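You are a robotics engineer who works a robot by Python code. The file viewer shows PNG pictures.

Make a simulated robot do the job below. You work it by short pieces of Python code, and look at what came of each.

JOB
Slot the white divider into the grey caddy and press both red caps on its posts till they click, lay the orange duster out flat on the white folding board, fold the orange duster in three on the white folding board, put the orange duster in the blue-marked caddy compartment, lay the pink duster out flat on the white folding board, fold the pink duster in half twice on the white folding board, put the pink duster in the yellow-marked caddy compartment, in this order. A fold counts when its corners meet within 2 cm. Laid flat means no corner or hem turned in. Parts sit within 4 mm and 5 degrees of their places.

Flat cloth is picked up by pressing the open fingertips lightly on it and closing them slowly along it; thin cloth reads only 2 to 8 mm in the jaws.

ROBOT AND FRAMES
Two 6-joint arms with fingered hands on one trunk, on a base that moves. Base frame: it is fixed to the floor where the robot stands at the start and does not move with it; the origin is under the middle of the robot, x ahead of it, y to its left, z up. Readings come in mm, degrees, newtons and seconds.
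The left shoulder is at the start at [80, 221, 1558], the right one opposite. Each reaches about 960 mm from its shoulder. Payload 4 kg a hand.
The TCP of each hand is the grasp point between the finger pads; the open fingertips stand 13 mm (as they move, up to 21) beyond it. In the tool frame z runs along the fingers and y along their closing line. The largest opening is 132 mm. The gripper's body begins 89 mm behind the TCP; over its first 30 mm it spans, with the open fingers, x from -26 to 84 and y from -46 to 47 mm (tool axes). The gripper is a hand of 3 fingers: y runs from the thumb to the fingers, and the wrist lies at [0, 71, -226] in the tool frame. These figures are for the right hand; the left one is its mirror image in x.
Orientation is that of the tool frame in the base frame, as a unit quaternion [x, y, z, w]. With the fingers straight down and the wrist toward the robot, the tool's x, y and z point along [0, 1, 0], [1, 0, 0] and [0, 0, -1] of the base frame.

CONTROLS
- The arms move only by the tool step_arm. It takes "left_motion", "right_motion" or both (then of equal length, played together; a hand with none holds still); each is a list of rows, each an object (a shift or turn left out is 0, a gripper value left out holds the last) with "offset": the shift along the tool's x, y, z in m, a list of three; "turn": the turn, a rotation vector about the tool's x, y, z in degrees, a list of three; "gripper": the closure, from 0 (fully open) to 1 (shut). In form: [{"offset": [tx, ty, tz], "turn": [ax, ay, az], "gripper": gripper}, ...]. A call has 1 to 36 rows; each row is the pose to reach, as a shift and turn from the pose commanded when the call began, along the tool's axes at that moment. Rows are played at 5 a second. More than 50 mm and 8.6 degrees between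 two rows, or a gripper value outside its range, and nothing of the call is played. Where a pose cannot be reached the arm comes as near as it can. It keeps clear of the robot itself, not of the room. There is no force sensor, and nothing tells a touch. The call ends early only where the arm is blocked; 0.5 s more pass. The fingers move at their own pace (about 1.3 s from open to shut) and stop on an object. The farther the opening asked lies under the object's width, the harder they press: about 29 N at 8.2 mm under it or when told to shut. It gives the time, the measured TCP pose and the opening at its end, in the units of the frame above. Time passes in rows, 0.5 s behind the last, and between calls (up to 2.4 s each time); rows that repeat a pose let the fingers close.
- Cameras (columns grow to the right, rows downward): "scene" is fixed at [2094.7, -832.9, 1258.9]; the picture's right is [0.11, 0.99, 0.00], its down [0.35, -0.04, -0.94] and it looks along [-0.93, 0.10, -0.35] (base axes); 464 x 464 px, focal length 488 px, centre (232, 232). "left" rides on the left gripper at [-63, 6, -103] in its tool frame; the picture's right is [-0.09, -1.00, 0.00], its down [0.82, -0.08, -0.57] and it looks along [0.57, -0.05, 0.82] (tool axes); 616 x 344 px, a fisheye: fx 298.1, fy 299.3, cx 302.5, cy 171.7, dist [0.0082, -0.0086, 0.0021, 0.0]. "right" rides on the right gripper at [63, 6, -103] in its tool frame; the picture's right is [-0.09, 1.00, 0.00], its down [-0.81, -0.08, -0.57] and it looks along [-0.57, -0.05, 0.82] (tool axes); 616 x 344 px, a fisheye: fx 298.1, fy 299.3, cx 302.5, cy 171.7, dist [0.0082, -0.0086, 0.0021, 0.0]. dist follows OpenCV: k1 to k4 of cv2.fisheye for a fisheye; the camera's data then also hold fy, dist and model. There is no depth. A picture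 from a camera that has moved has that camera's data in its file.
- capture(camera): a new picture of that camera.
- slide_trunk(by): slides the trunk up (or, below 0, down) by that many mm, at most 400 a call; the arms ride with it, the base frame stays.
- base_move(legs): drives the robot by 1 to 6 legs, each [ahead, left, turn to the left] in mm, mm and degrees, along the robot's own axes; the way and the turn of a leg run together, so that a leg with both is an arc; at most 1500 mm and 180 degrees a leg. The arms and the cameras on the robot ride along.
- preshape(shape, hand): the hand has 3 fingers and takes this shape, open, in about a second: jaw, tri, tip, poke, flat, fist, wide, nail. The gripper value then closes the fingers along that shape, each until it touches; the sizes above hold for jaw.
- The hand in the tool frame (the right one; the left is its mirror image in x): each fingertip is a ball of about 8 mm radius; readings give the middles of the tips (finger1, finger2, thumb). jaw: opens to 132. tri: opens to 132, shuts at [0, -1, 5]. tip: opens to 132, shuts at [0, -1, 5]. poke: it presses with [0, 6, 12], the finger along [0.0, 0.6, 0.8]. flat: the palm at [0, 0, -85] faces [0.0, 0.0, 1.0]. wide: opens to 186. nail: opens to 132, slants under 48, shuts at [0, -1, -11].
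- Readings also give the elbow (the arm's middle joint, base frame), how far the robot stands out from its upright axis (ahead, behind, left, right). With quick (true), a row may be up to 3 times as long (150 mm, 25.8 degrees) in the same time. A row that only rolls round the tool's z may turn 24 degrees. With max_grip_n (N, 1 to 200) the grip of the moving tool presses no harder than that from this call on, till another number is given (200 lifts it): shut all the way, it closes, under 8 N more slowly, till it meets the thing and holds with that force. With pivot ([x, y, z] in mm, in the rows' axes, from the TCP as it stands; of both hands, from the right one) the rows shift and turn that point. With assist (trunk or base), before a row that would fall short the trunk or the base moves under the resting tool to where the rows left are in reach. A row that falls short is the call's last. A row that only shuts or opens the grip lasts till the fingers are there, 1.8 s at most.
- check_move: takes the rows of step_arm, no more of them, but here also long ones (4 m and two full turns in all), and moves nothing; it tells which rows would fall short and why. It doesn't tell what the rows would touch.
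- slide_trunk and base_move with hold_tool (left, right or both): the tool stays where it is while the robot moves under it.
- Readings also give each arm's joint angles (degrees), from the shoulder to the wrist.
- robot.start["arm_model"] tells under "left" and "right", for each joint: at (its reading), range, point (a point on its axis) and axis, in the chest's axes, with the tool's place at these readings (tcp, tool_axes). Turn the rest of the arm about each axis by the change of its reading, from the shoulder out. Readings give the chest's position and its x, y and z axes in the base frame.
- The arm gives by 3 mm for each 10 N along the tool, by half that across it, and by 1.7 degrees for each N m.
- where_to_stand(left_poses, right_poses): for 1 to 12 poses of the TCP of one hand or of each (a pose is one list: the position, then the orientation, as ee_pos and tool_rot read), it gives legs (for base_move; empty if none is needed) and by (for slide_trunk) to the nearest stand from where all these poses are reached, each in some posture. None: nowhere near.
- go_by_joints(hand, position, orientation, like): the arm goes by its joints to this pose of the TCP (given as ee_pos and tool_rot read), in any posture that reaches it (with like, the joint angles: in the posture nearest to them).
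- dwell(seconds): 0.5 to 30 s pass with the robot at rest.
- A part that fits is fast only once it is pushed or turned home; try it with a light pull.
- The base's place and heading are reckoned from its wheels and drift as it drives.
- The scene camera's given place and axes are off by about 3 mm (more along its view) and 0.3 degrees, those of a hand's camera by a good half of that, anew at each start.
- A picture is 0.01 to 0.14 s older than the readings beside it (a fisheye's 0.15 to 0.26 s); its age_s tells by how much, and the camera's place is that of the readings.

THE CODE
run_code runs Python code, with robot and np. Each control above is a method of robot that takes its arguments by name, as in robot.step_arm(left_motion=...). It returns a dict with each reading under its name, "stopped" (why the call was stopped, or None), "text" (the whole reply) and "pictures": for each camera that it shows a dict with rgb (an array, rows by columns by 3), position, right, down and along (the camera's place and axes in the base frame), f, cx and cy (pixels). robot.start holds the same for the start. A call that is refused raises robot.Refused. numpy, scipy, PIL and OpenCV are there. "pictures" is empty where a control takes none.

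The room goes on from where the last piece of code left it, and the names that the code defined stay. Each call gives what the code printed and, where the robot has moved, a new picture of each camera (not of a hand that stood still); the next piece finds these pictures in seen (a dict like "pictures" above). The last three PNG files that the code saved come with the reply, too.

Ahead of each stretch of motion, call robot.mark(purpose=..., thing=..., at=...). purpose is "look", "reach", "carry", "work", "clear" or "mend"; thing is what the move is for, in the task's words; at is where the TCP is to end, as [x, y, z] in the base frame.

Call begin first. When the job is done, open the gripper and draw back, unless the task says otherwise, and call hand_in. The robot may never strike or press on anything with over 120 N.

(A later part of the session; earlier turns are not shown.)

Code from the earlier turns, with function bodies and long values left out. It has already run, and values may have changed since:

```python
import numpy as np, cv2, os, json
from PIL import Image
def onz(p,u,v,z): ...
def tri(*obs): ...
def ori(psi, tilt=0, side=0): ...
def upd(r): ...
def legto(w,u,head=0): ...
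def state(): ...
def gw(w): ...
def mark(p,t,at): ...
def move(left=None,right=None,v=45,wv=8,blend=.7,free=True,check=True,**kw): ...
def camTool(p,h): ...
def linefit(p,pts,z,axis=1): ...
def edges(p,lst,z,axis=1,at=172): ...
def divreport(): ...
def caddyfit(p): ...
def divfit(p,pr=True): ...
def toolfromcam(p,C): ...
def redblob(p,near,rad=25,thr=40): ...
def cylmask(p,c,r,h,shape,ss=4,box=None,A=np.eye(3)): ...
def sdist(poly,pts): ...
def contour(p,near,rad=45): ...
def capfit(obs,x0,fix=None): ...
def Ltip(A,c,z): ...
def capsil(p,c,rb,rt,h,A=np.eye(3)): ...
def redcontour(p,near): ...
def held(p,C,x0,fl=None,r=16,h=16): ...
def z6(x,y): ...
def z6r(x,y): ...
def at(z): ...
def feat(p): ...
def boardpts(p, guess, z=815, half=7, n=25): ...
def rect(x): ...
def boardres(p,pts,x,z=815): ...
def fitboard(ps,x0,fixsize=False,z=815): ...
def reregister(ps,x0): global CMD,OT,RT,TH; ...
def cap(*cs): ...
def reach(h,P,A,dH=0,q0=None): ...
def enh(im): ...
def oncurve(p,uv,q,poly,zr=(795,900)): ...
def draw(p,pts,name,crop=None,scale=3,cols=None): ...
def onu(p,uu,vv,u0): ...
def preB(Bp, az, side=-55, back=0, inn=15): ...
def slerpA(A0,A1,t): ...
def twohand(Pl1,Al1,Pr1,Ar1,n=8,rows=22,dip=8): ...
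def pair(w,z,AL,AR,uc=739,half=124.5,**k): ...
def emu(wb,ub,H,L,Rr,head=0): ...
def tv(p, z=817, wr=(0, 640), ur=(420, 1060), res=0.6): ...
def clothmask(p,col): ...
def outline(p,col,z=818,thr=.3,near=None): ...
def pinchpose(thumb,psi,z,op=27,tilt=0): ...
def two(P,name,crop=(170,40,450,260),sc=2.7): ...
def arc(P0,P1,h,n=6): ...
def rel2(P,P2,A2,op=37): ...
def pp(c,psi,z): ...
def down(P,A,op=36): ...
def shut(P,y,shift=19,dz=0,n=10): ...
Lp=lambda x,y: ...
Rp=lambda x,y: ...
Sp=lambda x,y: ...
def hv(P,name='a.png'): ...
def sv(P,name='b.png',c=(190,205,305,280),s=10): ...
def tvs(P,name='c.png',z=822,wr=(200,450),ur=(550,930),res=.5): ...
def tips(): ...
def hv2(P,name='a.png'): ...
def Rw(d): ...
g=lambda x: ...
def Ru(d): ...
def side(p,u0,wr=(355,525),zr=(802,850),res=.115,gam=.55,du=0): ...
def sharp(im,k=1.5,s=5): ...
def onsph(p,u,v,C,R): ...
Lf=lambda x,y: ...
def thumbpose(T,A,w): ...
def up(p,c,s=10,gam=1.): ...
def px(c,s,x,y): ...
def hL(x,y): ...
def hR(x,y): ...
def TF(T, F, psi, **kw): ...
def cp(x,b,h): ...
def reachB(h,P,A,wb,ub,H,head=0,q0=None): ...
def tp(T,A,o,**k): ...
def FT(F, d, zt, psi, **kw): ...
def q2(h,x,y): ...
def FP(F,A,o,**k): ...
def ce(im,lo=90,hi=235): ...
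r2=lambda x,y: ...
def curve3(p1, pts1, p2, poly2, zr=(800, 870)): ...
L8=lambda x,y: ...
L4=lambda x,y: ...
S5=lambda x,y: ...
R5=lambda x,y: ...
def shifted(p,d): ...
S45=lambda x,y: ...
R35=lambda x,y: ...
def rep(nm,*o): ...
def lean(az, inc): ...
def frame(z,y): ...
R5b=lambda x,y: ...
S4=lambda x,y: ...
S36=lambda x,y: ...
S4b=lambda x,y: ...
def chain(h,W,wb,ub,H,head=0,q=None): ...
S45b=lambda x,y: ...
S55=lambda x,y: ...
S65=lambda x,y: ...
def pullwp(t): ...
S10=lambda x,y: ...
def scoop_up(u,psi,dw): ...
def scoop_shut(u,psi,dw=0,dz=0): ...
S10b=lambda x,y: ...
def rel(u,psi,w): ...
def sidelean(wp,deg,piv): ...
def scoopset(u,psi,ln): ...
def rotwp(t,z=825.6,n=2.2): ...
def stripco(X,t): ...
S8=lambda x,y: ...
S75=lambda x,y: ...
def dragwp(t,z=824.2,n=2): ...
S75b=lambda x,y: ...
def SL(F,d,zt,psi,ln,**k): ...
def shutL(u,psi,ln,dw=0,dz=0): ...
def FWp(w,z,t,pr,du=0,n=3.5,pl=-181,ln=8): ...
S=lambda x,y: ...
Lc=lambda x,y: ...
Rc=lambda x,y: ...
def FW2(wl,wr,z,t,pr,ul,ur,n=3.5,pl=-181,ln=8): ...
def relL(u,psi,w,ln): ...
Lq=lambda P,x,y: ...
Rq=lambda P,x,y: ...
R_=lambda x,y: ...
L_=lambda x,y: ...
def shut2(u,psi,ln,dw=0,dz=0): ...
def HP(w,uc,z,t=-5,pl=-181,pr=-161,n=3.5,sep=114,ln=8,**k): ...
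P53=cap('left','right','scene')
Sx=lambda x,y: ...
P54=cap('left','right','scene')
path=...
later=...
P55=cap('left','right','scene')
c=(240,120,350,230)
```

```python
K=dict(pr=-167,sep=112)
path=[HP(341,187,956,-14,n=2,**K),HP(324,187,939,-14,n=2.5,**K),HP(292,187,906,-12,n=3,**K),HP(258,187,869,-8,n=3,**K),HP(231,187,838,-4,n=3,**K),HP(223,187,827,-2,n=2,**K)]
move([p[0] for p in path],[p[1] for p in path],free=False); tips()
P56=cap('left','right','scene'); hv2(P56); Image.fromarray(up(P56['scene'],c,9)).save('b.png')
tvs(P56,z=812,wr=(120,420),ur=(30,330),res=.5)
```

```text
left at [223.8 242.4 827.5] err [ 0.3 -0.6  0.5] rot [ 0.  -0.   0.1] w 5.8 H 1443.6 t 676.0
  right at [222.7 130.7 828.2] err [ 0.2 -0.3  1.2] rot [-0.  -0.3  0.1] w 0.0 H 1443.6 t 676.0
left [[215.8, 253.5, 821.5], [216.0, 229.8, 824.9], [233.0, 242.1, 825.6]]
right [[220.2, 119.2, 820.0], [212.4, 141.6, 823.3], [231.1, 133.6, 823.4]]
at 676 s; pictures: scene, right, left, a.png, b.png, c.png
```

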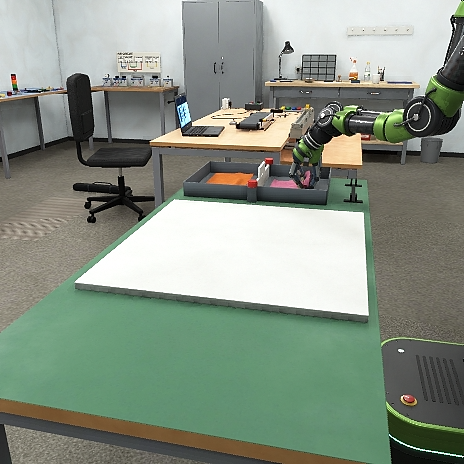

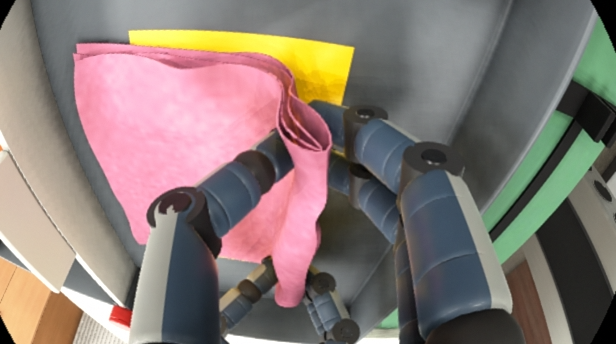

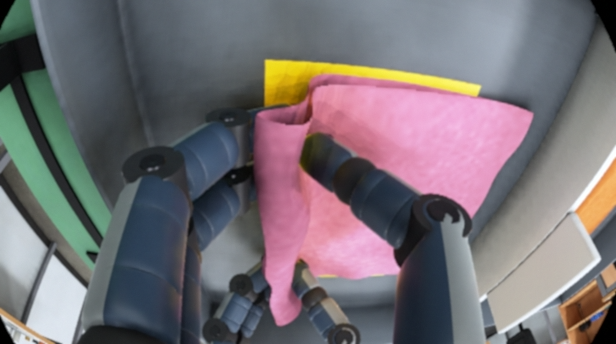

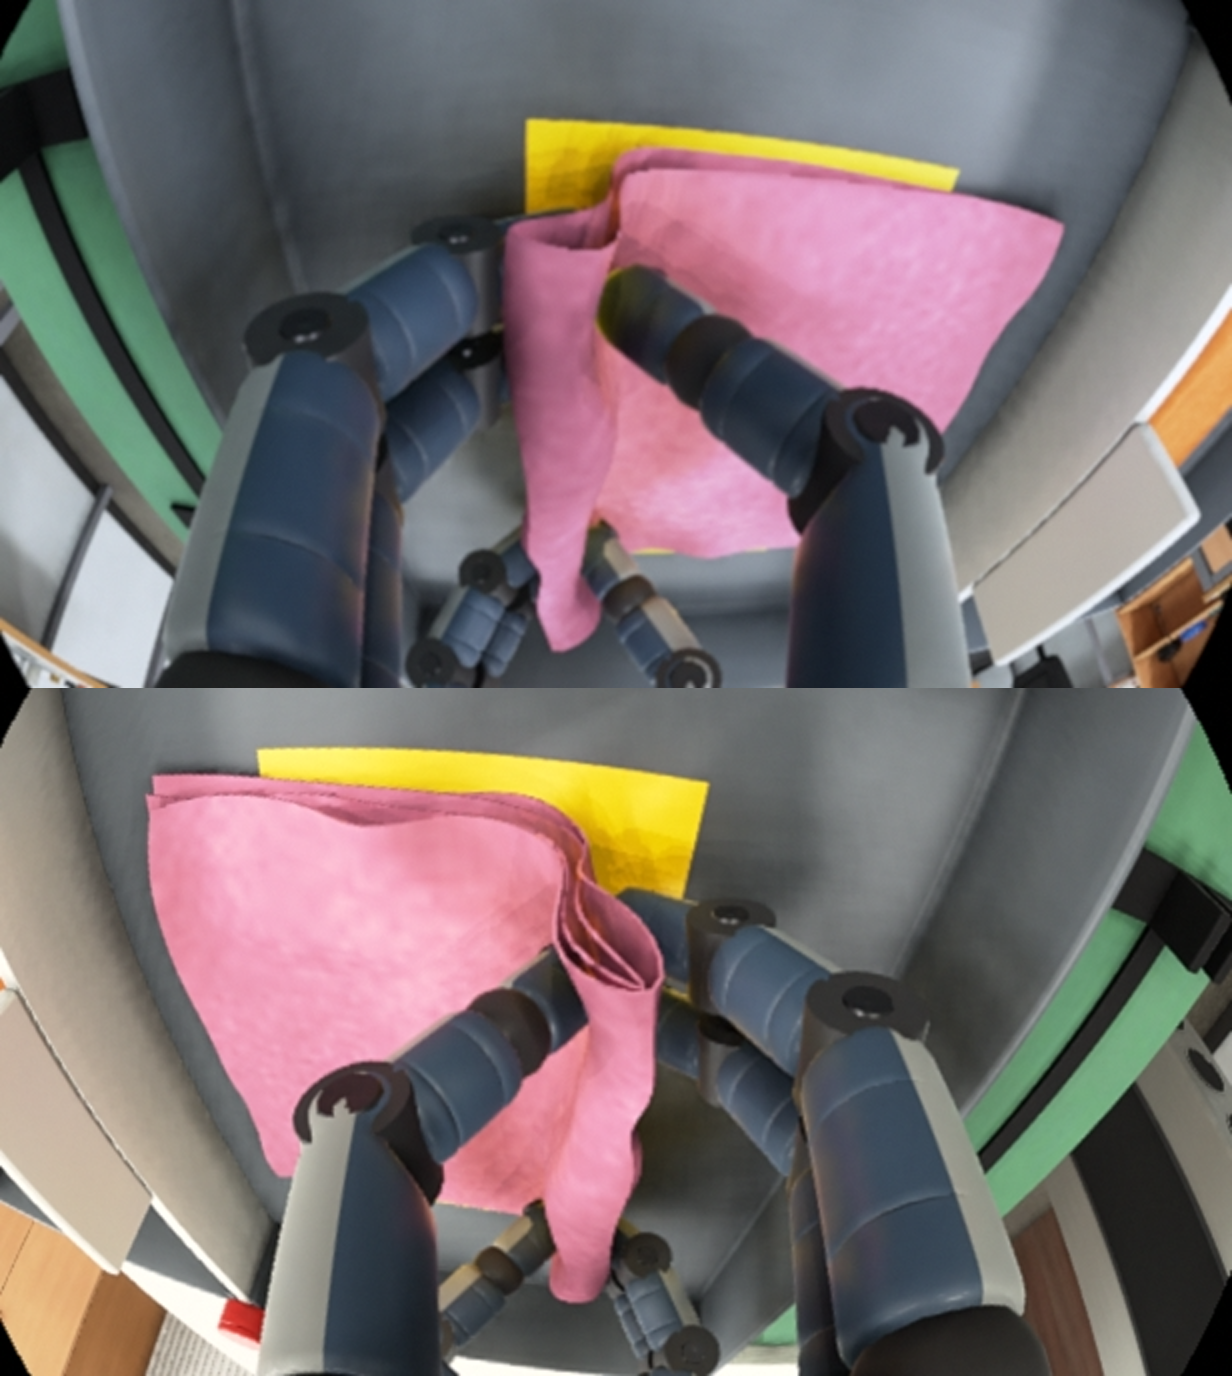

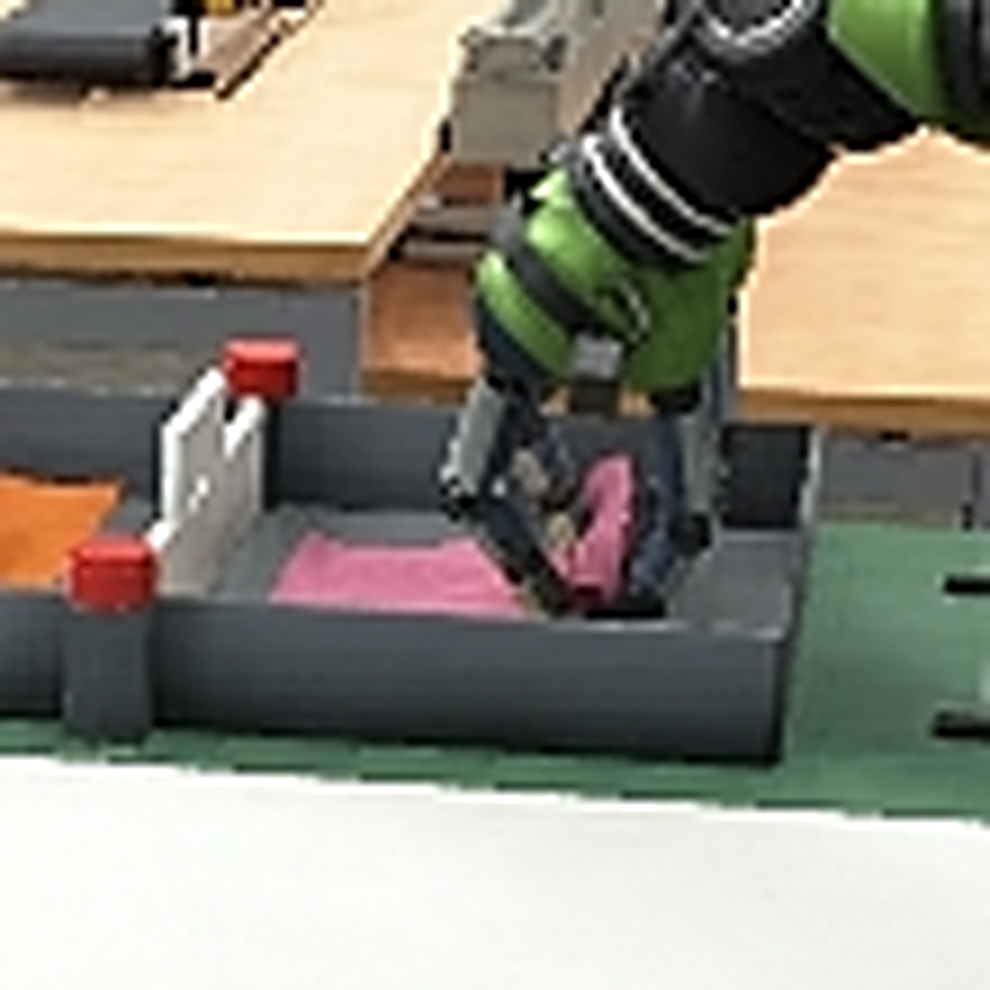

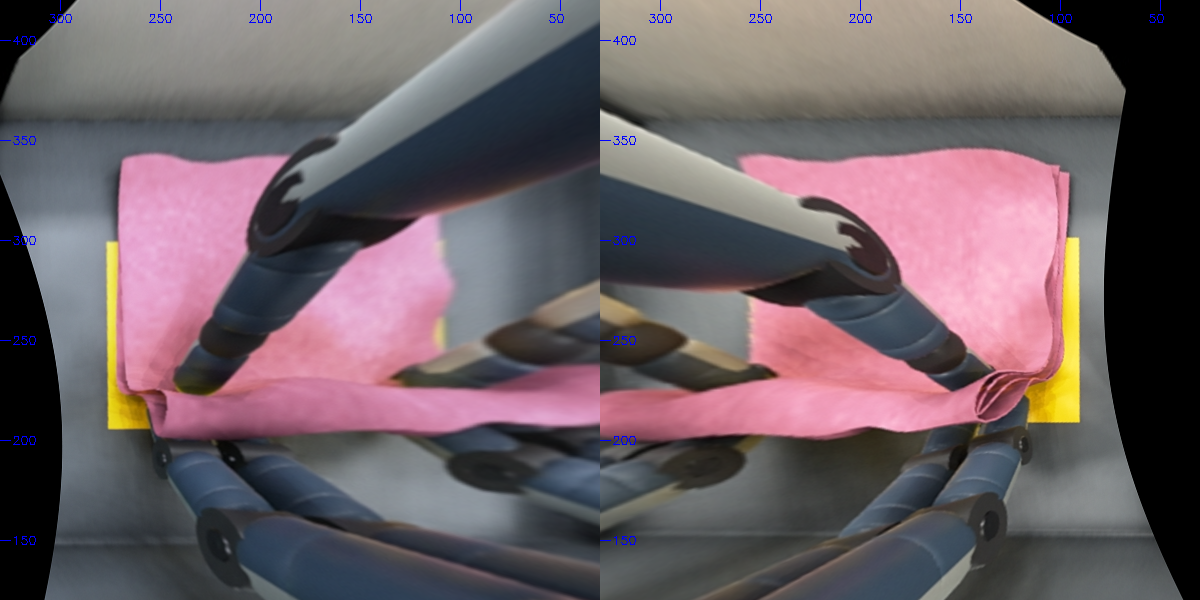

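```python
def TS(T,d,zF,psi,ln,**k): return sidelean(TF(T,(d,zF),psi,**k),ln,T)
def out(w,u,psi,ln,dz=0):
    return [TS([w,u,822+dz],28,823+dz,psi,ln,n=2),TS([w,u,820+dz],46,828+dz,psi,ln,n=2.5),TS([w,u,820+dz],58,838+dz,psi,ln,n=2.5),TS([w+1,u,827+dz],63,851+dz,psi,ln,n=2),TS([w+8,u,885],66,900,psi,ln,n=3.5)]
L=out(232.5,242.5,-181,-8); Rr=out(231,134,-167,8,-1)
print(chain('left',L,-300,397,1444)); print(chain('right',Rr,-300,397,1444))
for wp in Rr[:4]:
    o=(1-wp['g'])*132
    print([(np.array(wp['p'])+wp['A']@np.array([x,o/2+8.5,5])).round(1).tolist() for x in (12,-12)])
mark('clear','pink duster',[208,243,897])
move(L,Rr,free=False); tips()
P57=cap('left','right','scene'); hv2(P57); Image.fromarray(up(P57['scene'],c,9)).save('b.png')
tvs(P57,z=812,wr=(120,420),ur=(30,330),res=.5)
```

```text
[([-42, 22, 65, -22, -55, -129], 0.0), ([-40, 25, 62, -15, -59, -134], 0.0), ([-39, 28, 57, -8, -63, -139], 0.0), ([-38, 30, 56, -5, -66, -141], 0.0), ([-40, 25, 73, -11, -72, -139], 0.0)]
[([14, 2, 91, 25, -62, 150], 0.0), ([13, 5, 89, 21, -69, 153], 0.0), ([11, 8, 86, 17, -75, 156], 0.0), ([11, 10, 85, 15, -80, 157], 0.0), ([12, 7, 98, 18, -82, 158], 0.0)]
[[206.4, 116.0, 819.5], [201.0, 139.2, 822.7]]
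[[188.9, 111.1, 823.9], [183.5, 134.2, 827.1]]
[[177.2, 107.0, 833.4], [171.8, 130.2, 836.6]]
[[173.3, 105.0, 846.2], [167.9, 128.2, 849.4]]
  left at [208.3 243.4 897.2] err [ 0.2 -1.4  0.3] rot [ 0.1  0.1 -0.3] w 48.6 H 1444.2 t 679.6
  right at [206.6 125.6 897.4] err [-0.9  0.5  1.4] rot [-0.4 -0.2  0.2] w 48.7 H 1444.2 t 679.6
left [[175.3, 256.2, 897.5], [175.2, 232.2, 900.4], [240.5, 241.3, 885.7]]
right [[175.9, 105.9, 896.7], [172.1, 129.7, 901.1], [237.7, 134.2, 886.8]]
at 680 s; pictures: scene, right, left, a.png, b.png, c.png
```

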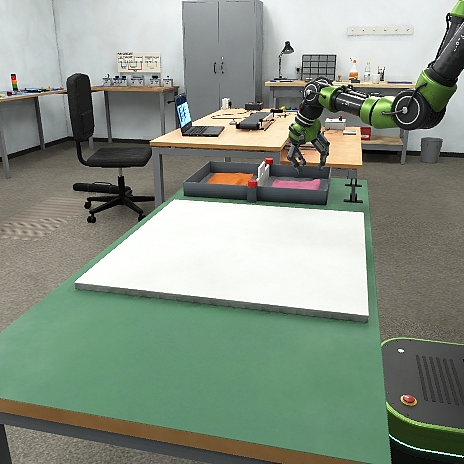

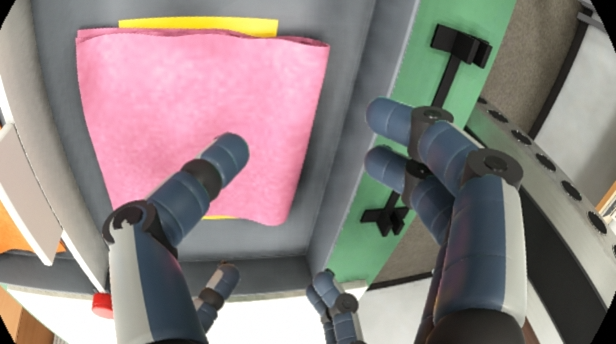

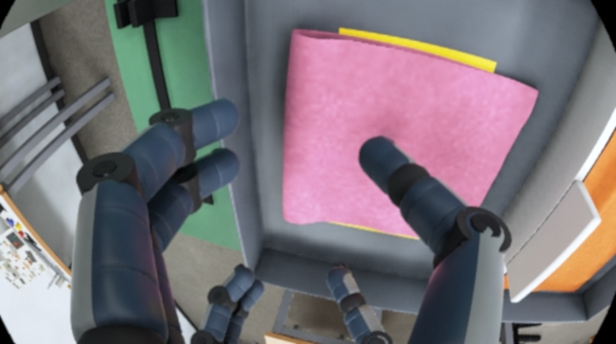

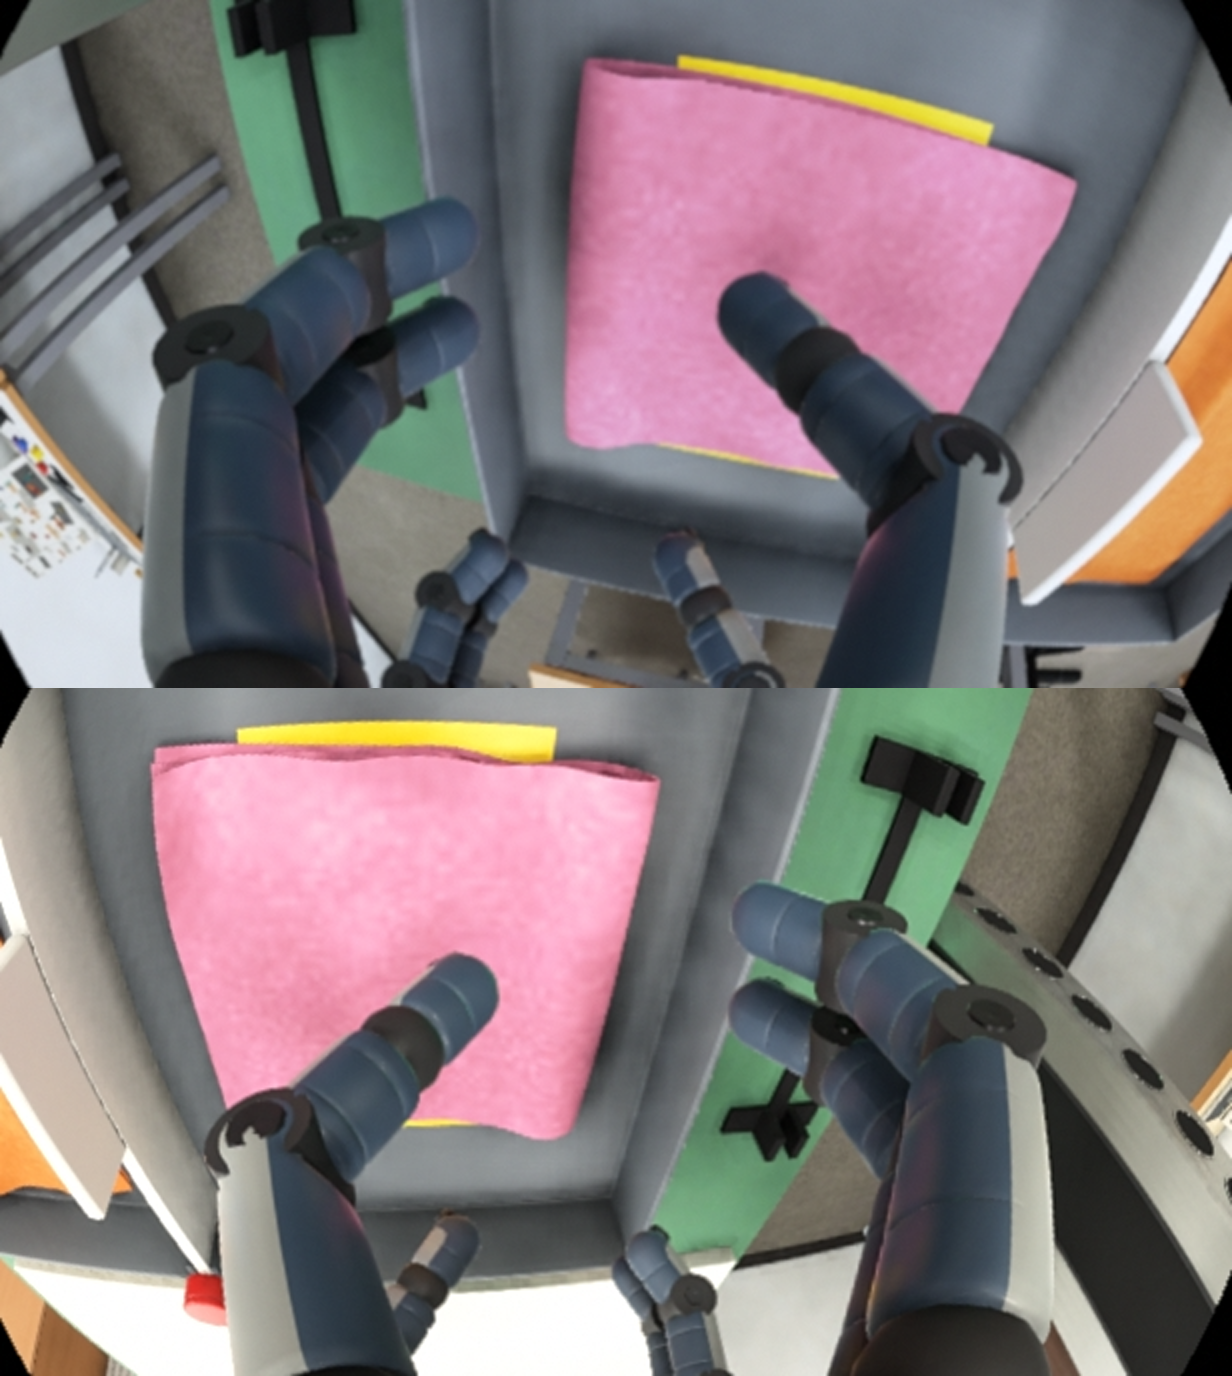

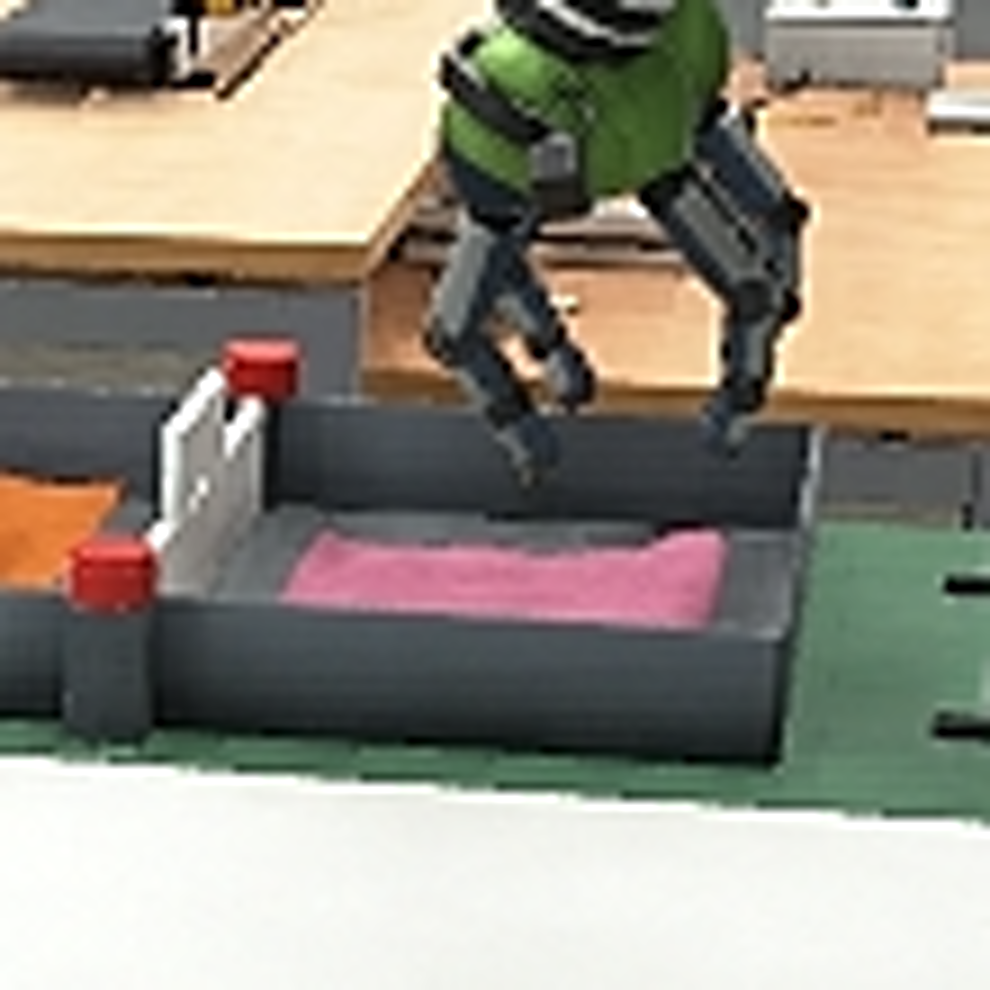

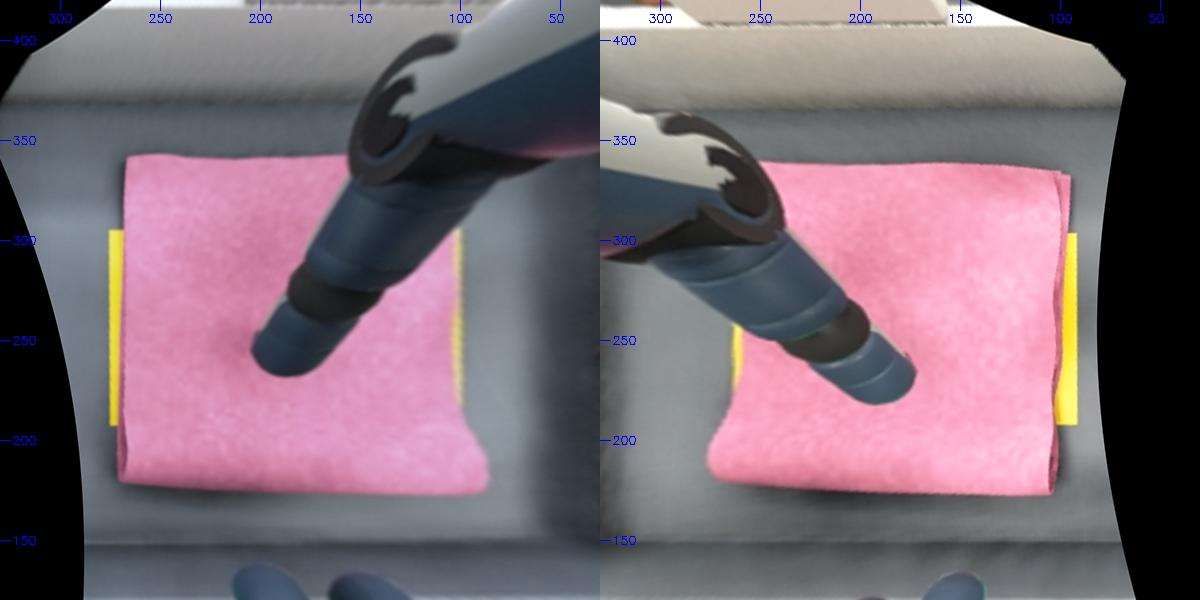

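```python
Image.fromarray(np.vstack([up(P57['right'],(60,10,180,70),10,1.6),up(P56['right'],(60,20,180,80),10,1.6)])).save('b.png')
Image.fromarray(up(P57['left'],(440,45,570,125),9,1.5)).save('c.png')
print('L2',tri(Rq(P56,154,775),Rq(P57,156,748)))
print('top',tri(Rq(P56,147,795),Rq(P57,152,765)))
print('left end',tri(Lq(P56,1062,226),Lq(P57,1076,182),Rq(P56,280,1177)))
print('yellow corner',tri(Rq(P56,258,750),Rq(P57,238,729)))
```

```text
L2 (array([330.6,  94.5, 814.5]), [0.1, 0.1])
top (array([331.3,  98.6, 817.5]), [0.3, 0.3])
left end (array([343.3, 266.4, 809.3]), [0.8, 0.8, 0.1])
yellow corner (array([305.8,  93.4, 804.9]), [0.1, 0.1])
at 680 s; pictures: b.png, c.png
```

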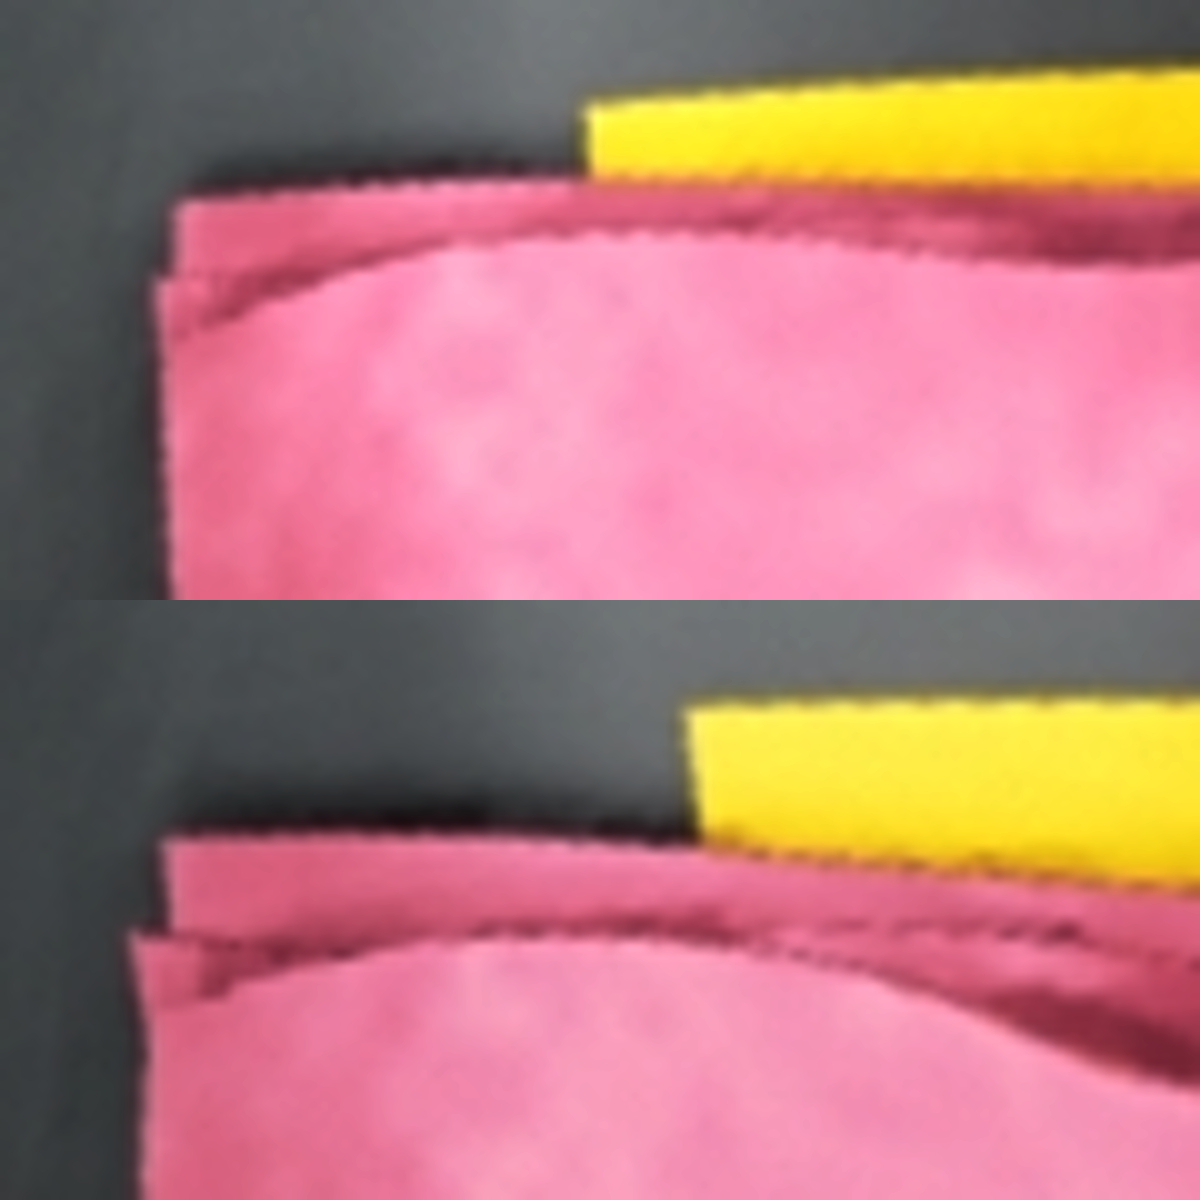

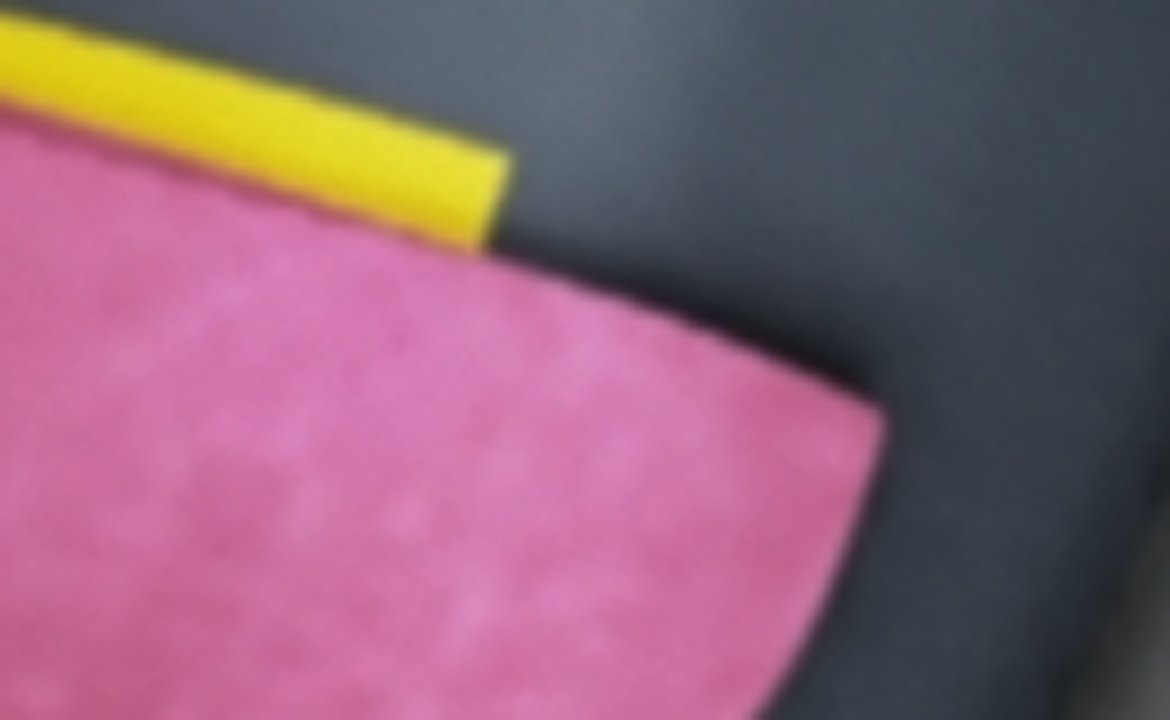

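```python
L=[dict(p=[185,268,965],A=Ru(-6)@ori(-181,6),g=gw(90),n=3.5),dict(p=[120,330,1030],A=Ru(-3)@ori(-181,-5),g=0,n=4)]
Rr=[dict(p=[183,120,965],A=Ru(6)@ori(-166,6),g=gw(90),n=3.5),dict(p=[120,110,1030],A=Ru(3)@ori(-165,-5),g=0,n=4)]
print(chain('left',L,-300,397,1444)); print(chain('right',Rr,-300,397,1444))
mark('clear','pink duster',[120,330,1030])
move(L,Rr); tips()
P58=cap('left','right','scene'); hv2(P58); c2=(175,145,375,225); Image.fromarray(up(P58['scene'],c2,6)).save('b.png')
tvs(P58,z=812,wr=(100,660),ur=(-20,400),res=.7)
```

```text
[([-42, 19, 94, -18, -82, -140], 0.0), ([-48, 6, 121, -29, -90, -142], 0.0)]
[([14, 2, 115, 20, -87, 158], 0.0), ([22, -9, 136, 27, -89, 154], 0.0)]
  left at [ 118.4  331.  1028.6] err [-1.6  1.  -1.4] rot [ 0.1 -0.   0.3] w 131.0 H 1444.4 t 682.3
  right at [ 121.6  110.2 1029. ] err [ 1.6  0.2 -1. ] rot [ 0.3  0.2 -0.1] w 132.0 H 1444.4 t 682.3
left [[45.9, 343.1, 1016.7], [44.9, 319.6, 1017.8], [193.8, 330.2, 1031.6]]
right [[54.0, 80.5, 1015.4], [47.7, 103.3, 1018.1], [193.8, 129.5, 1032.4]]
at 682 s; pictures: scene, right, left, a.png, b.png, c.png
```

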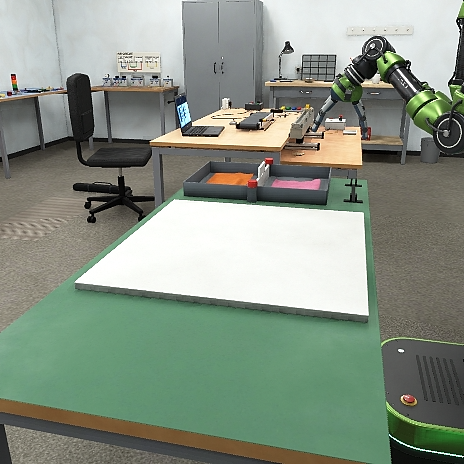

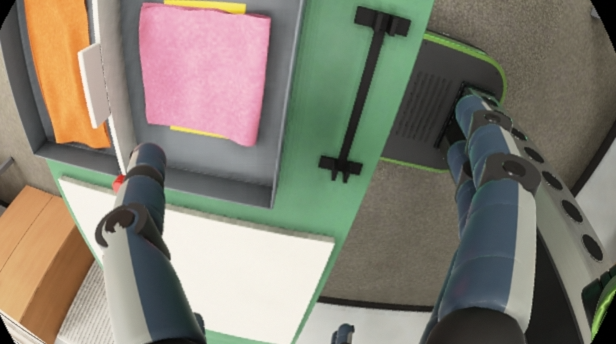

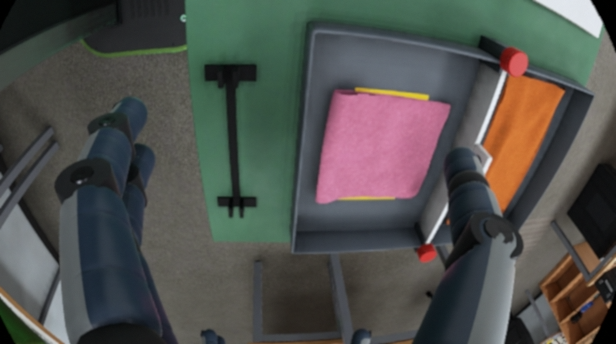

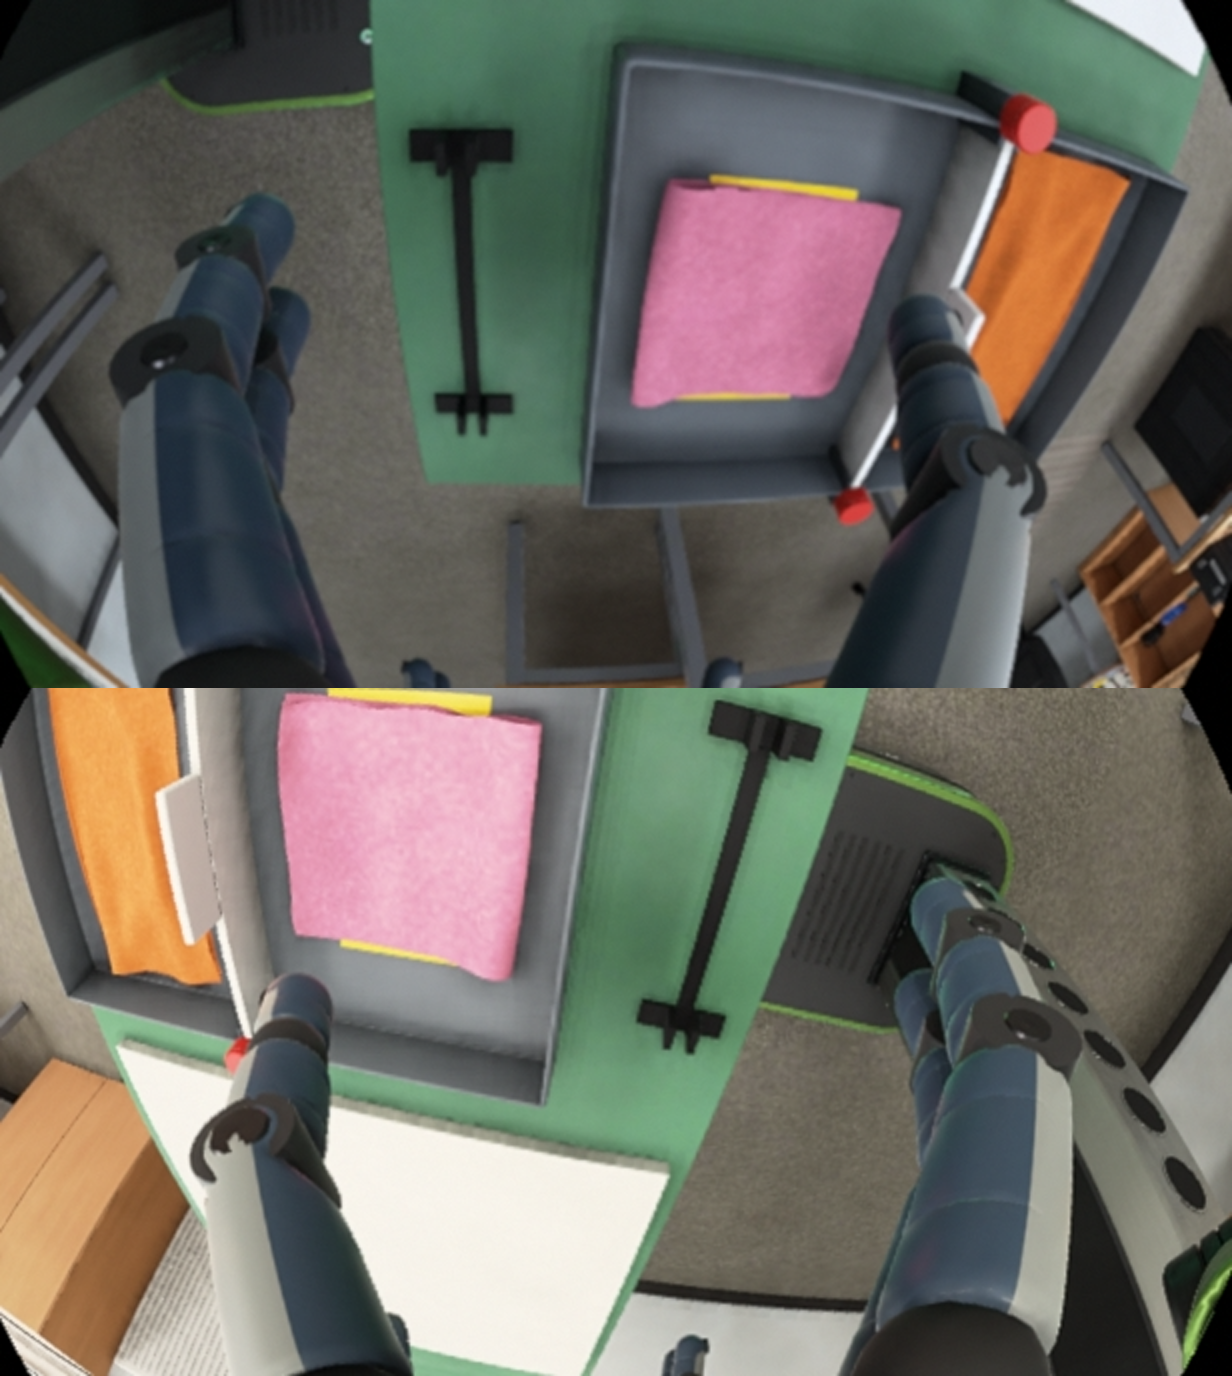

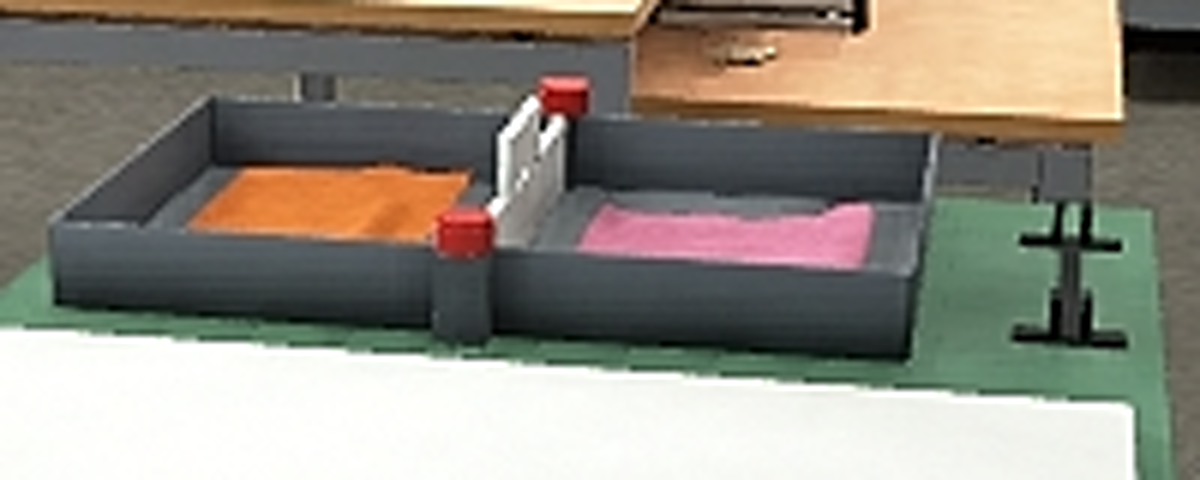

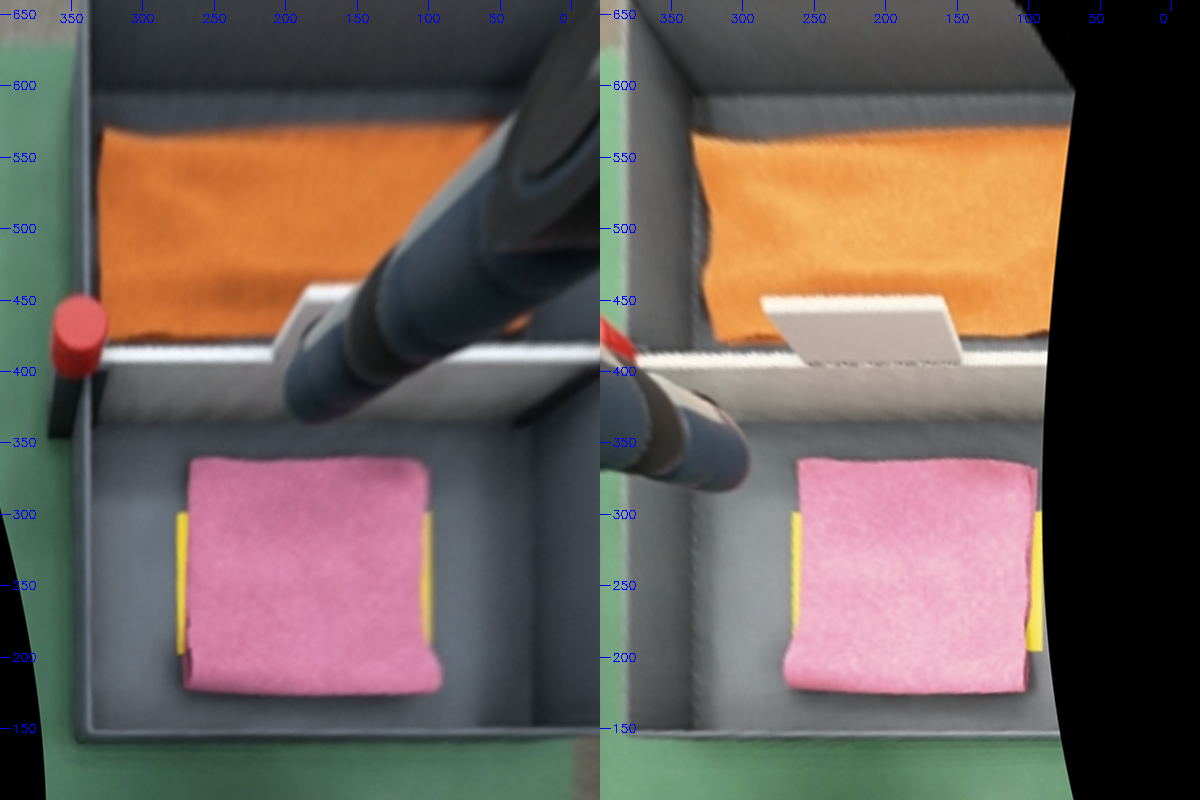

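```python
s0=robot.start['pictures']['scene']; c3=(60,140,400,340)
Image.fromarray(np.vstack([up(s0,c3,4),up(P58['scene'],c3,4)])).save('b.png')
```

```text
at 682 s; pictures: b.png
```

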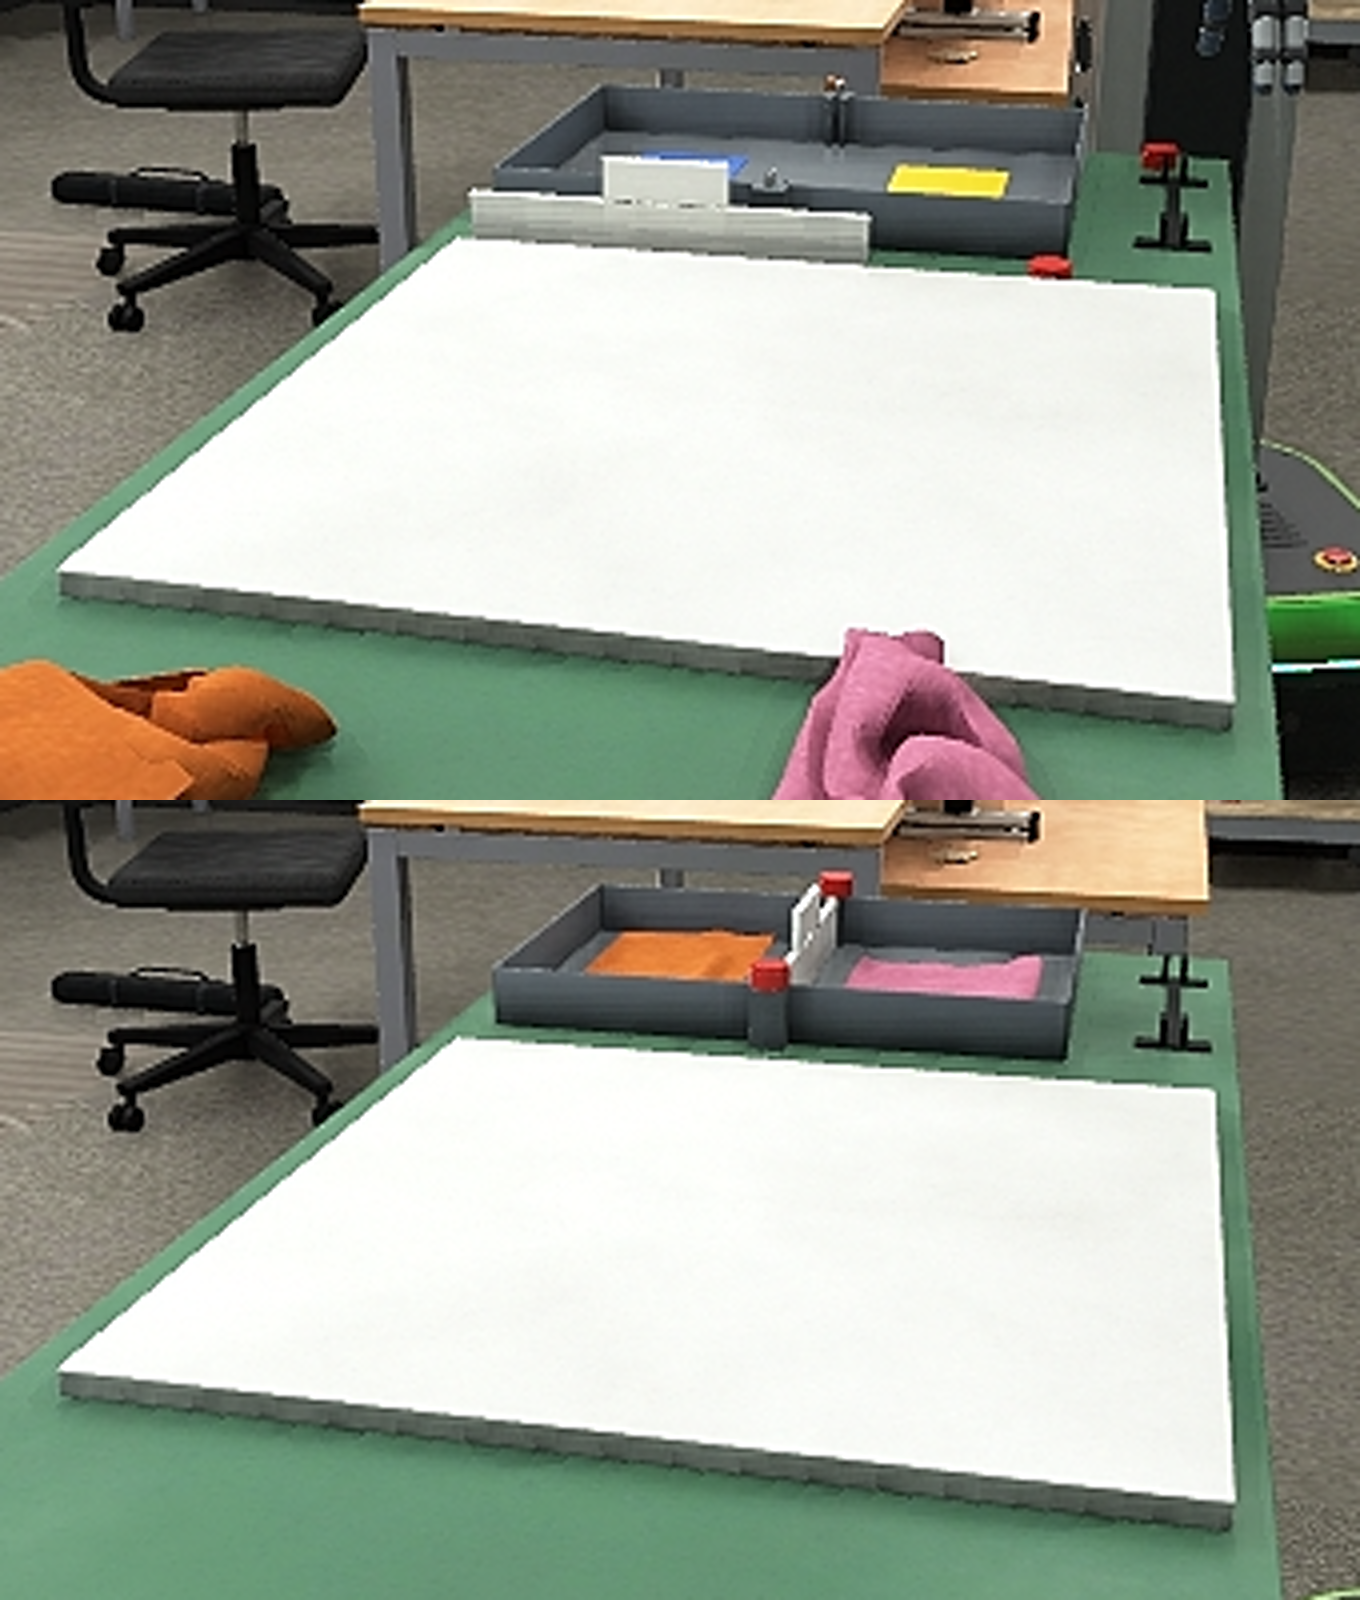

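Request:
hand_in()

```text
Handed in.
```

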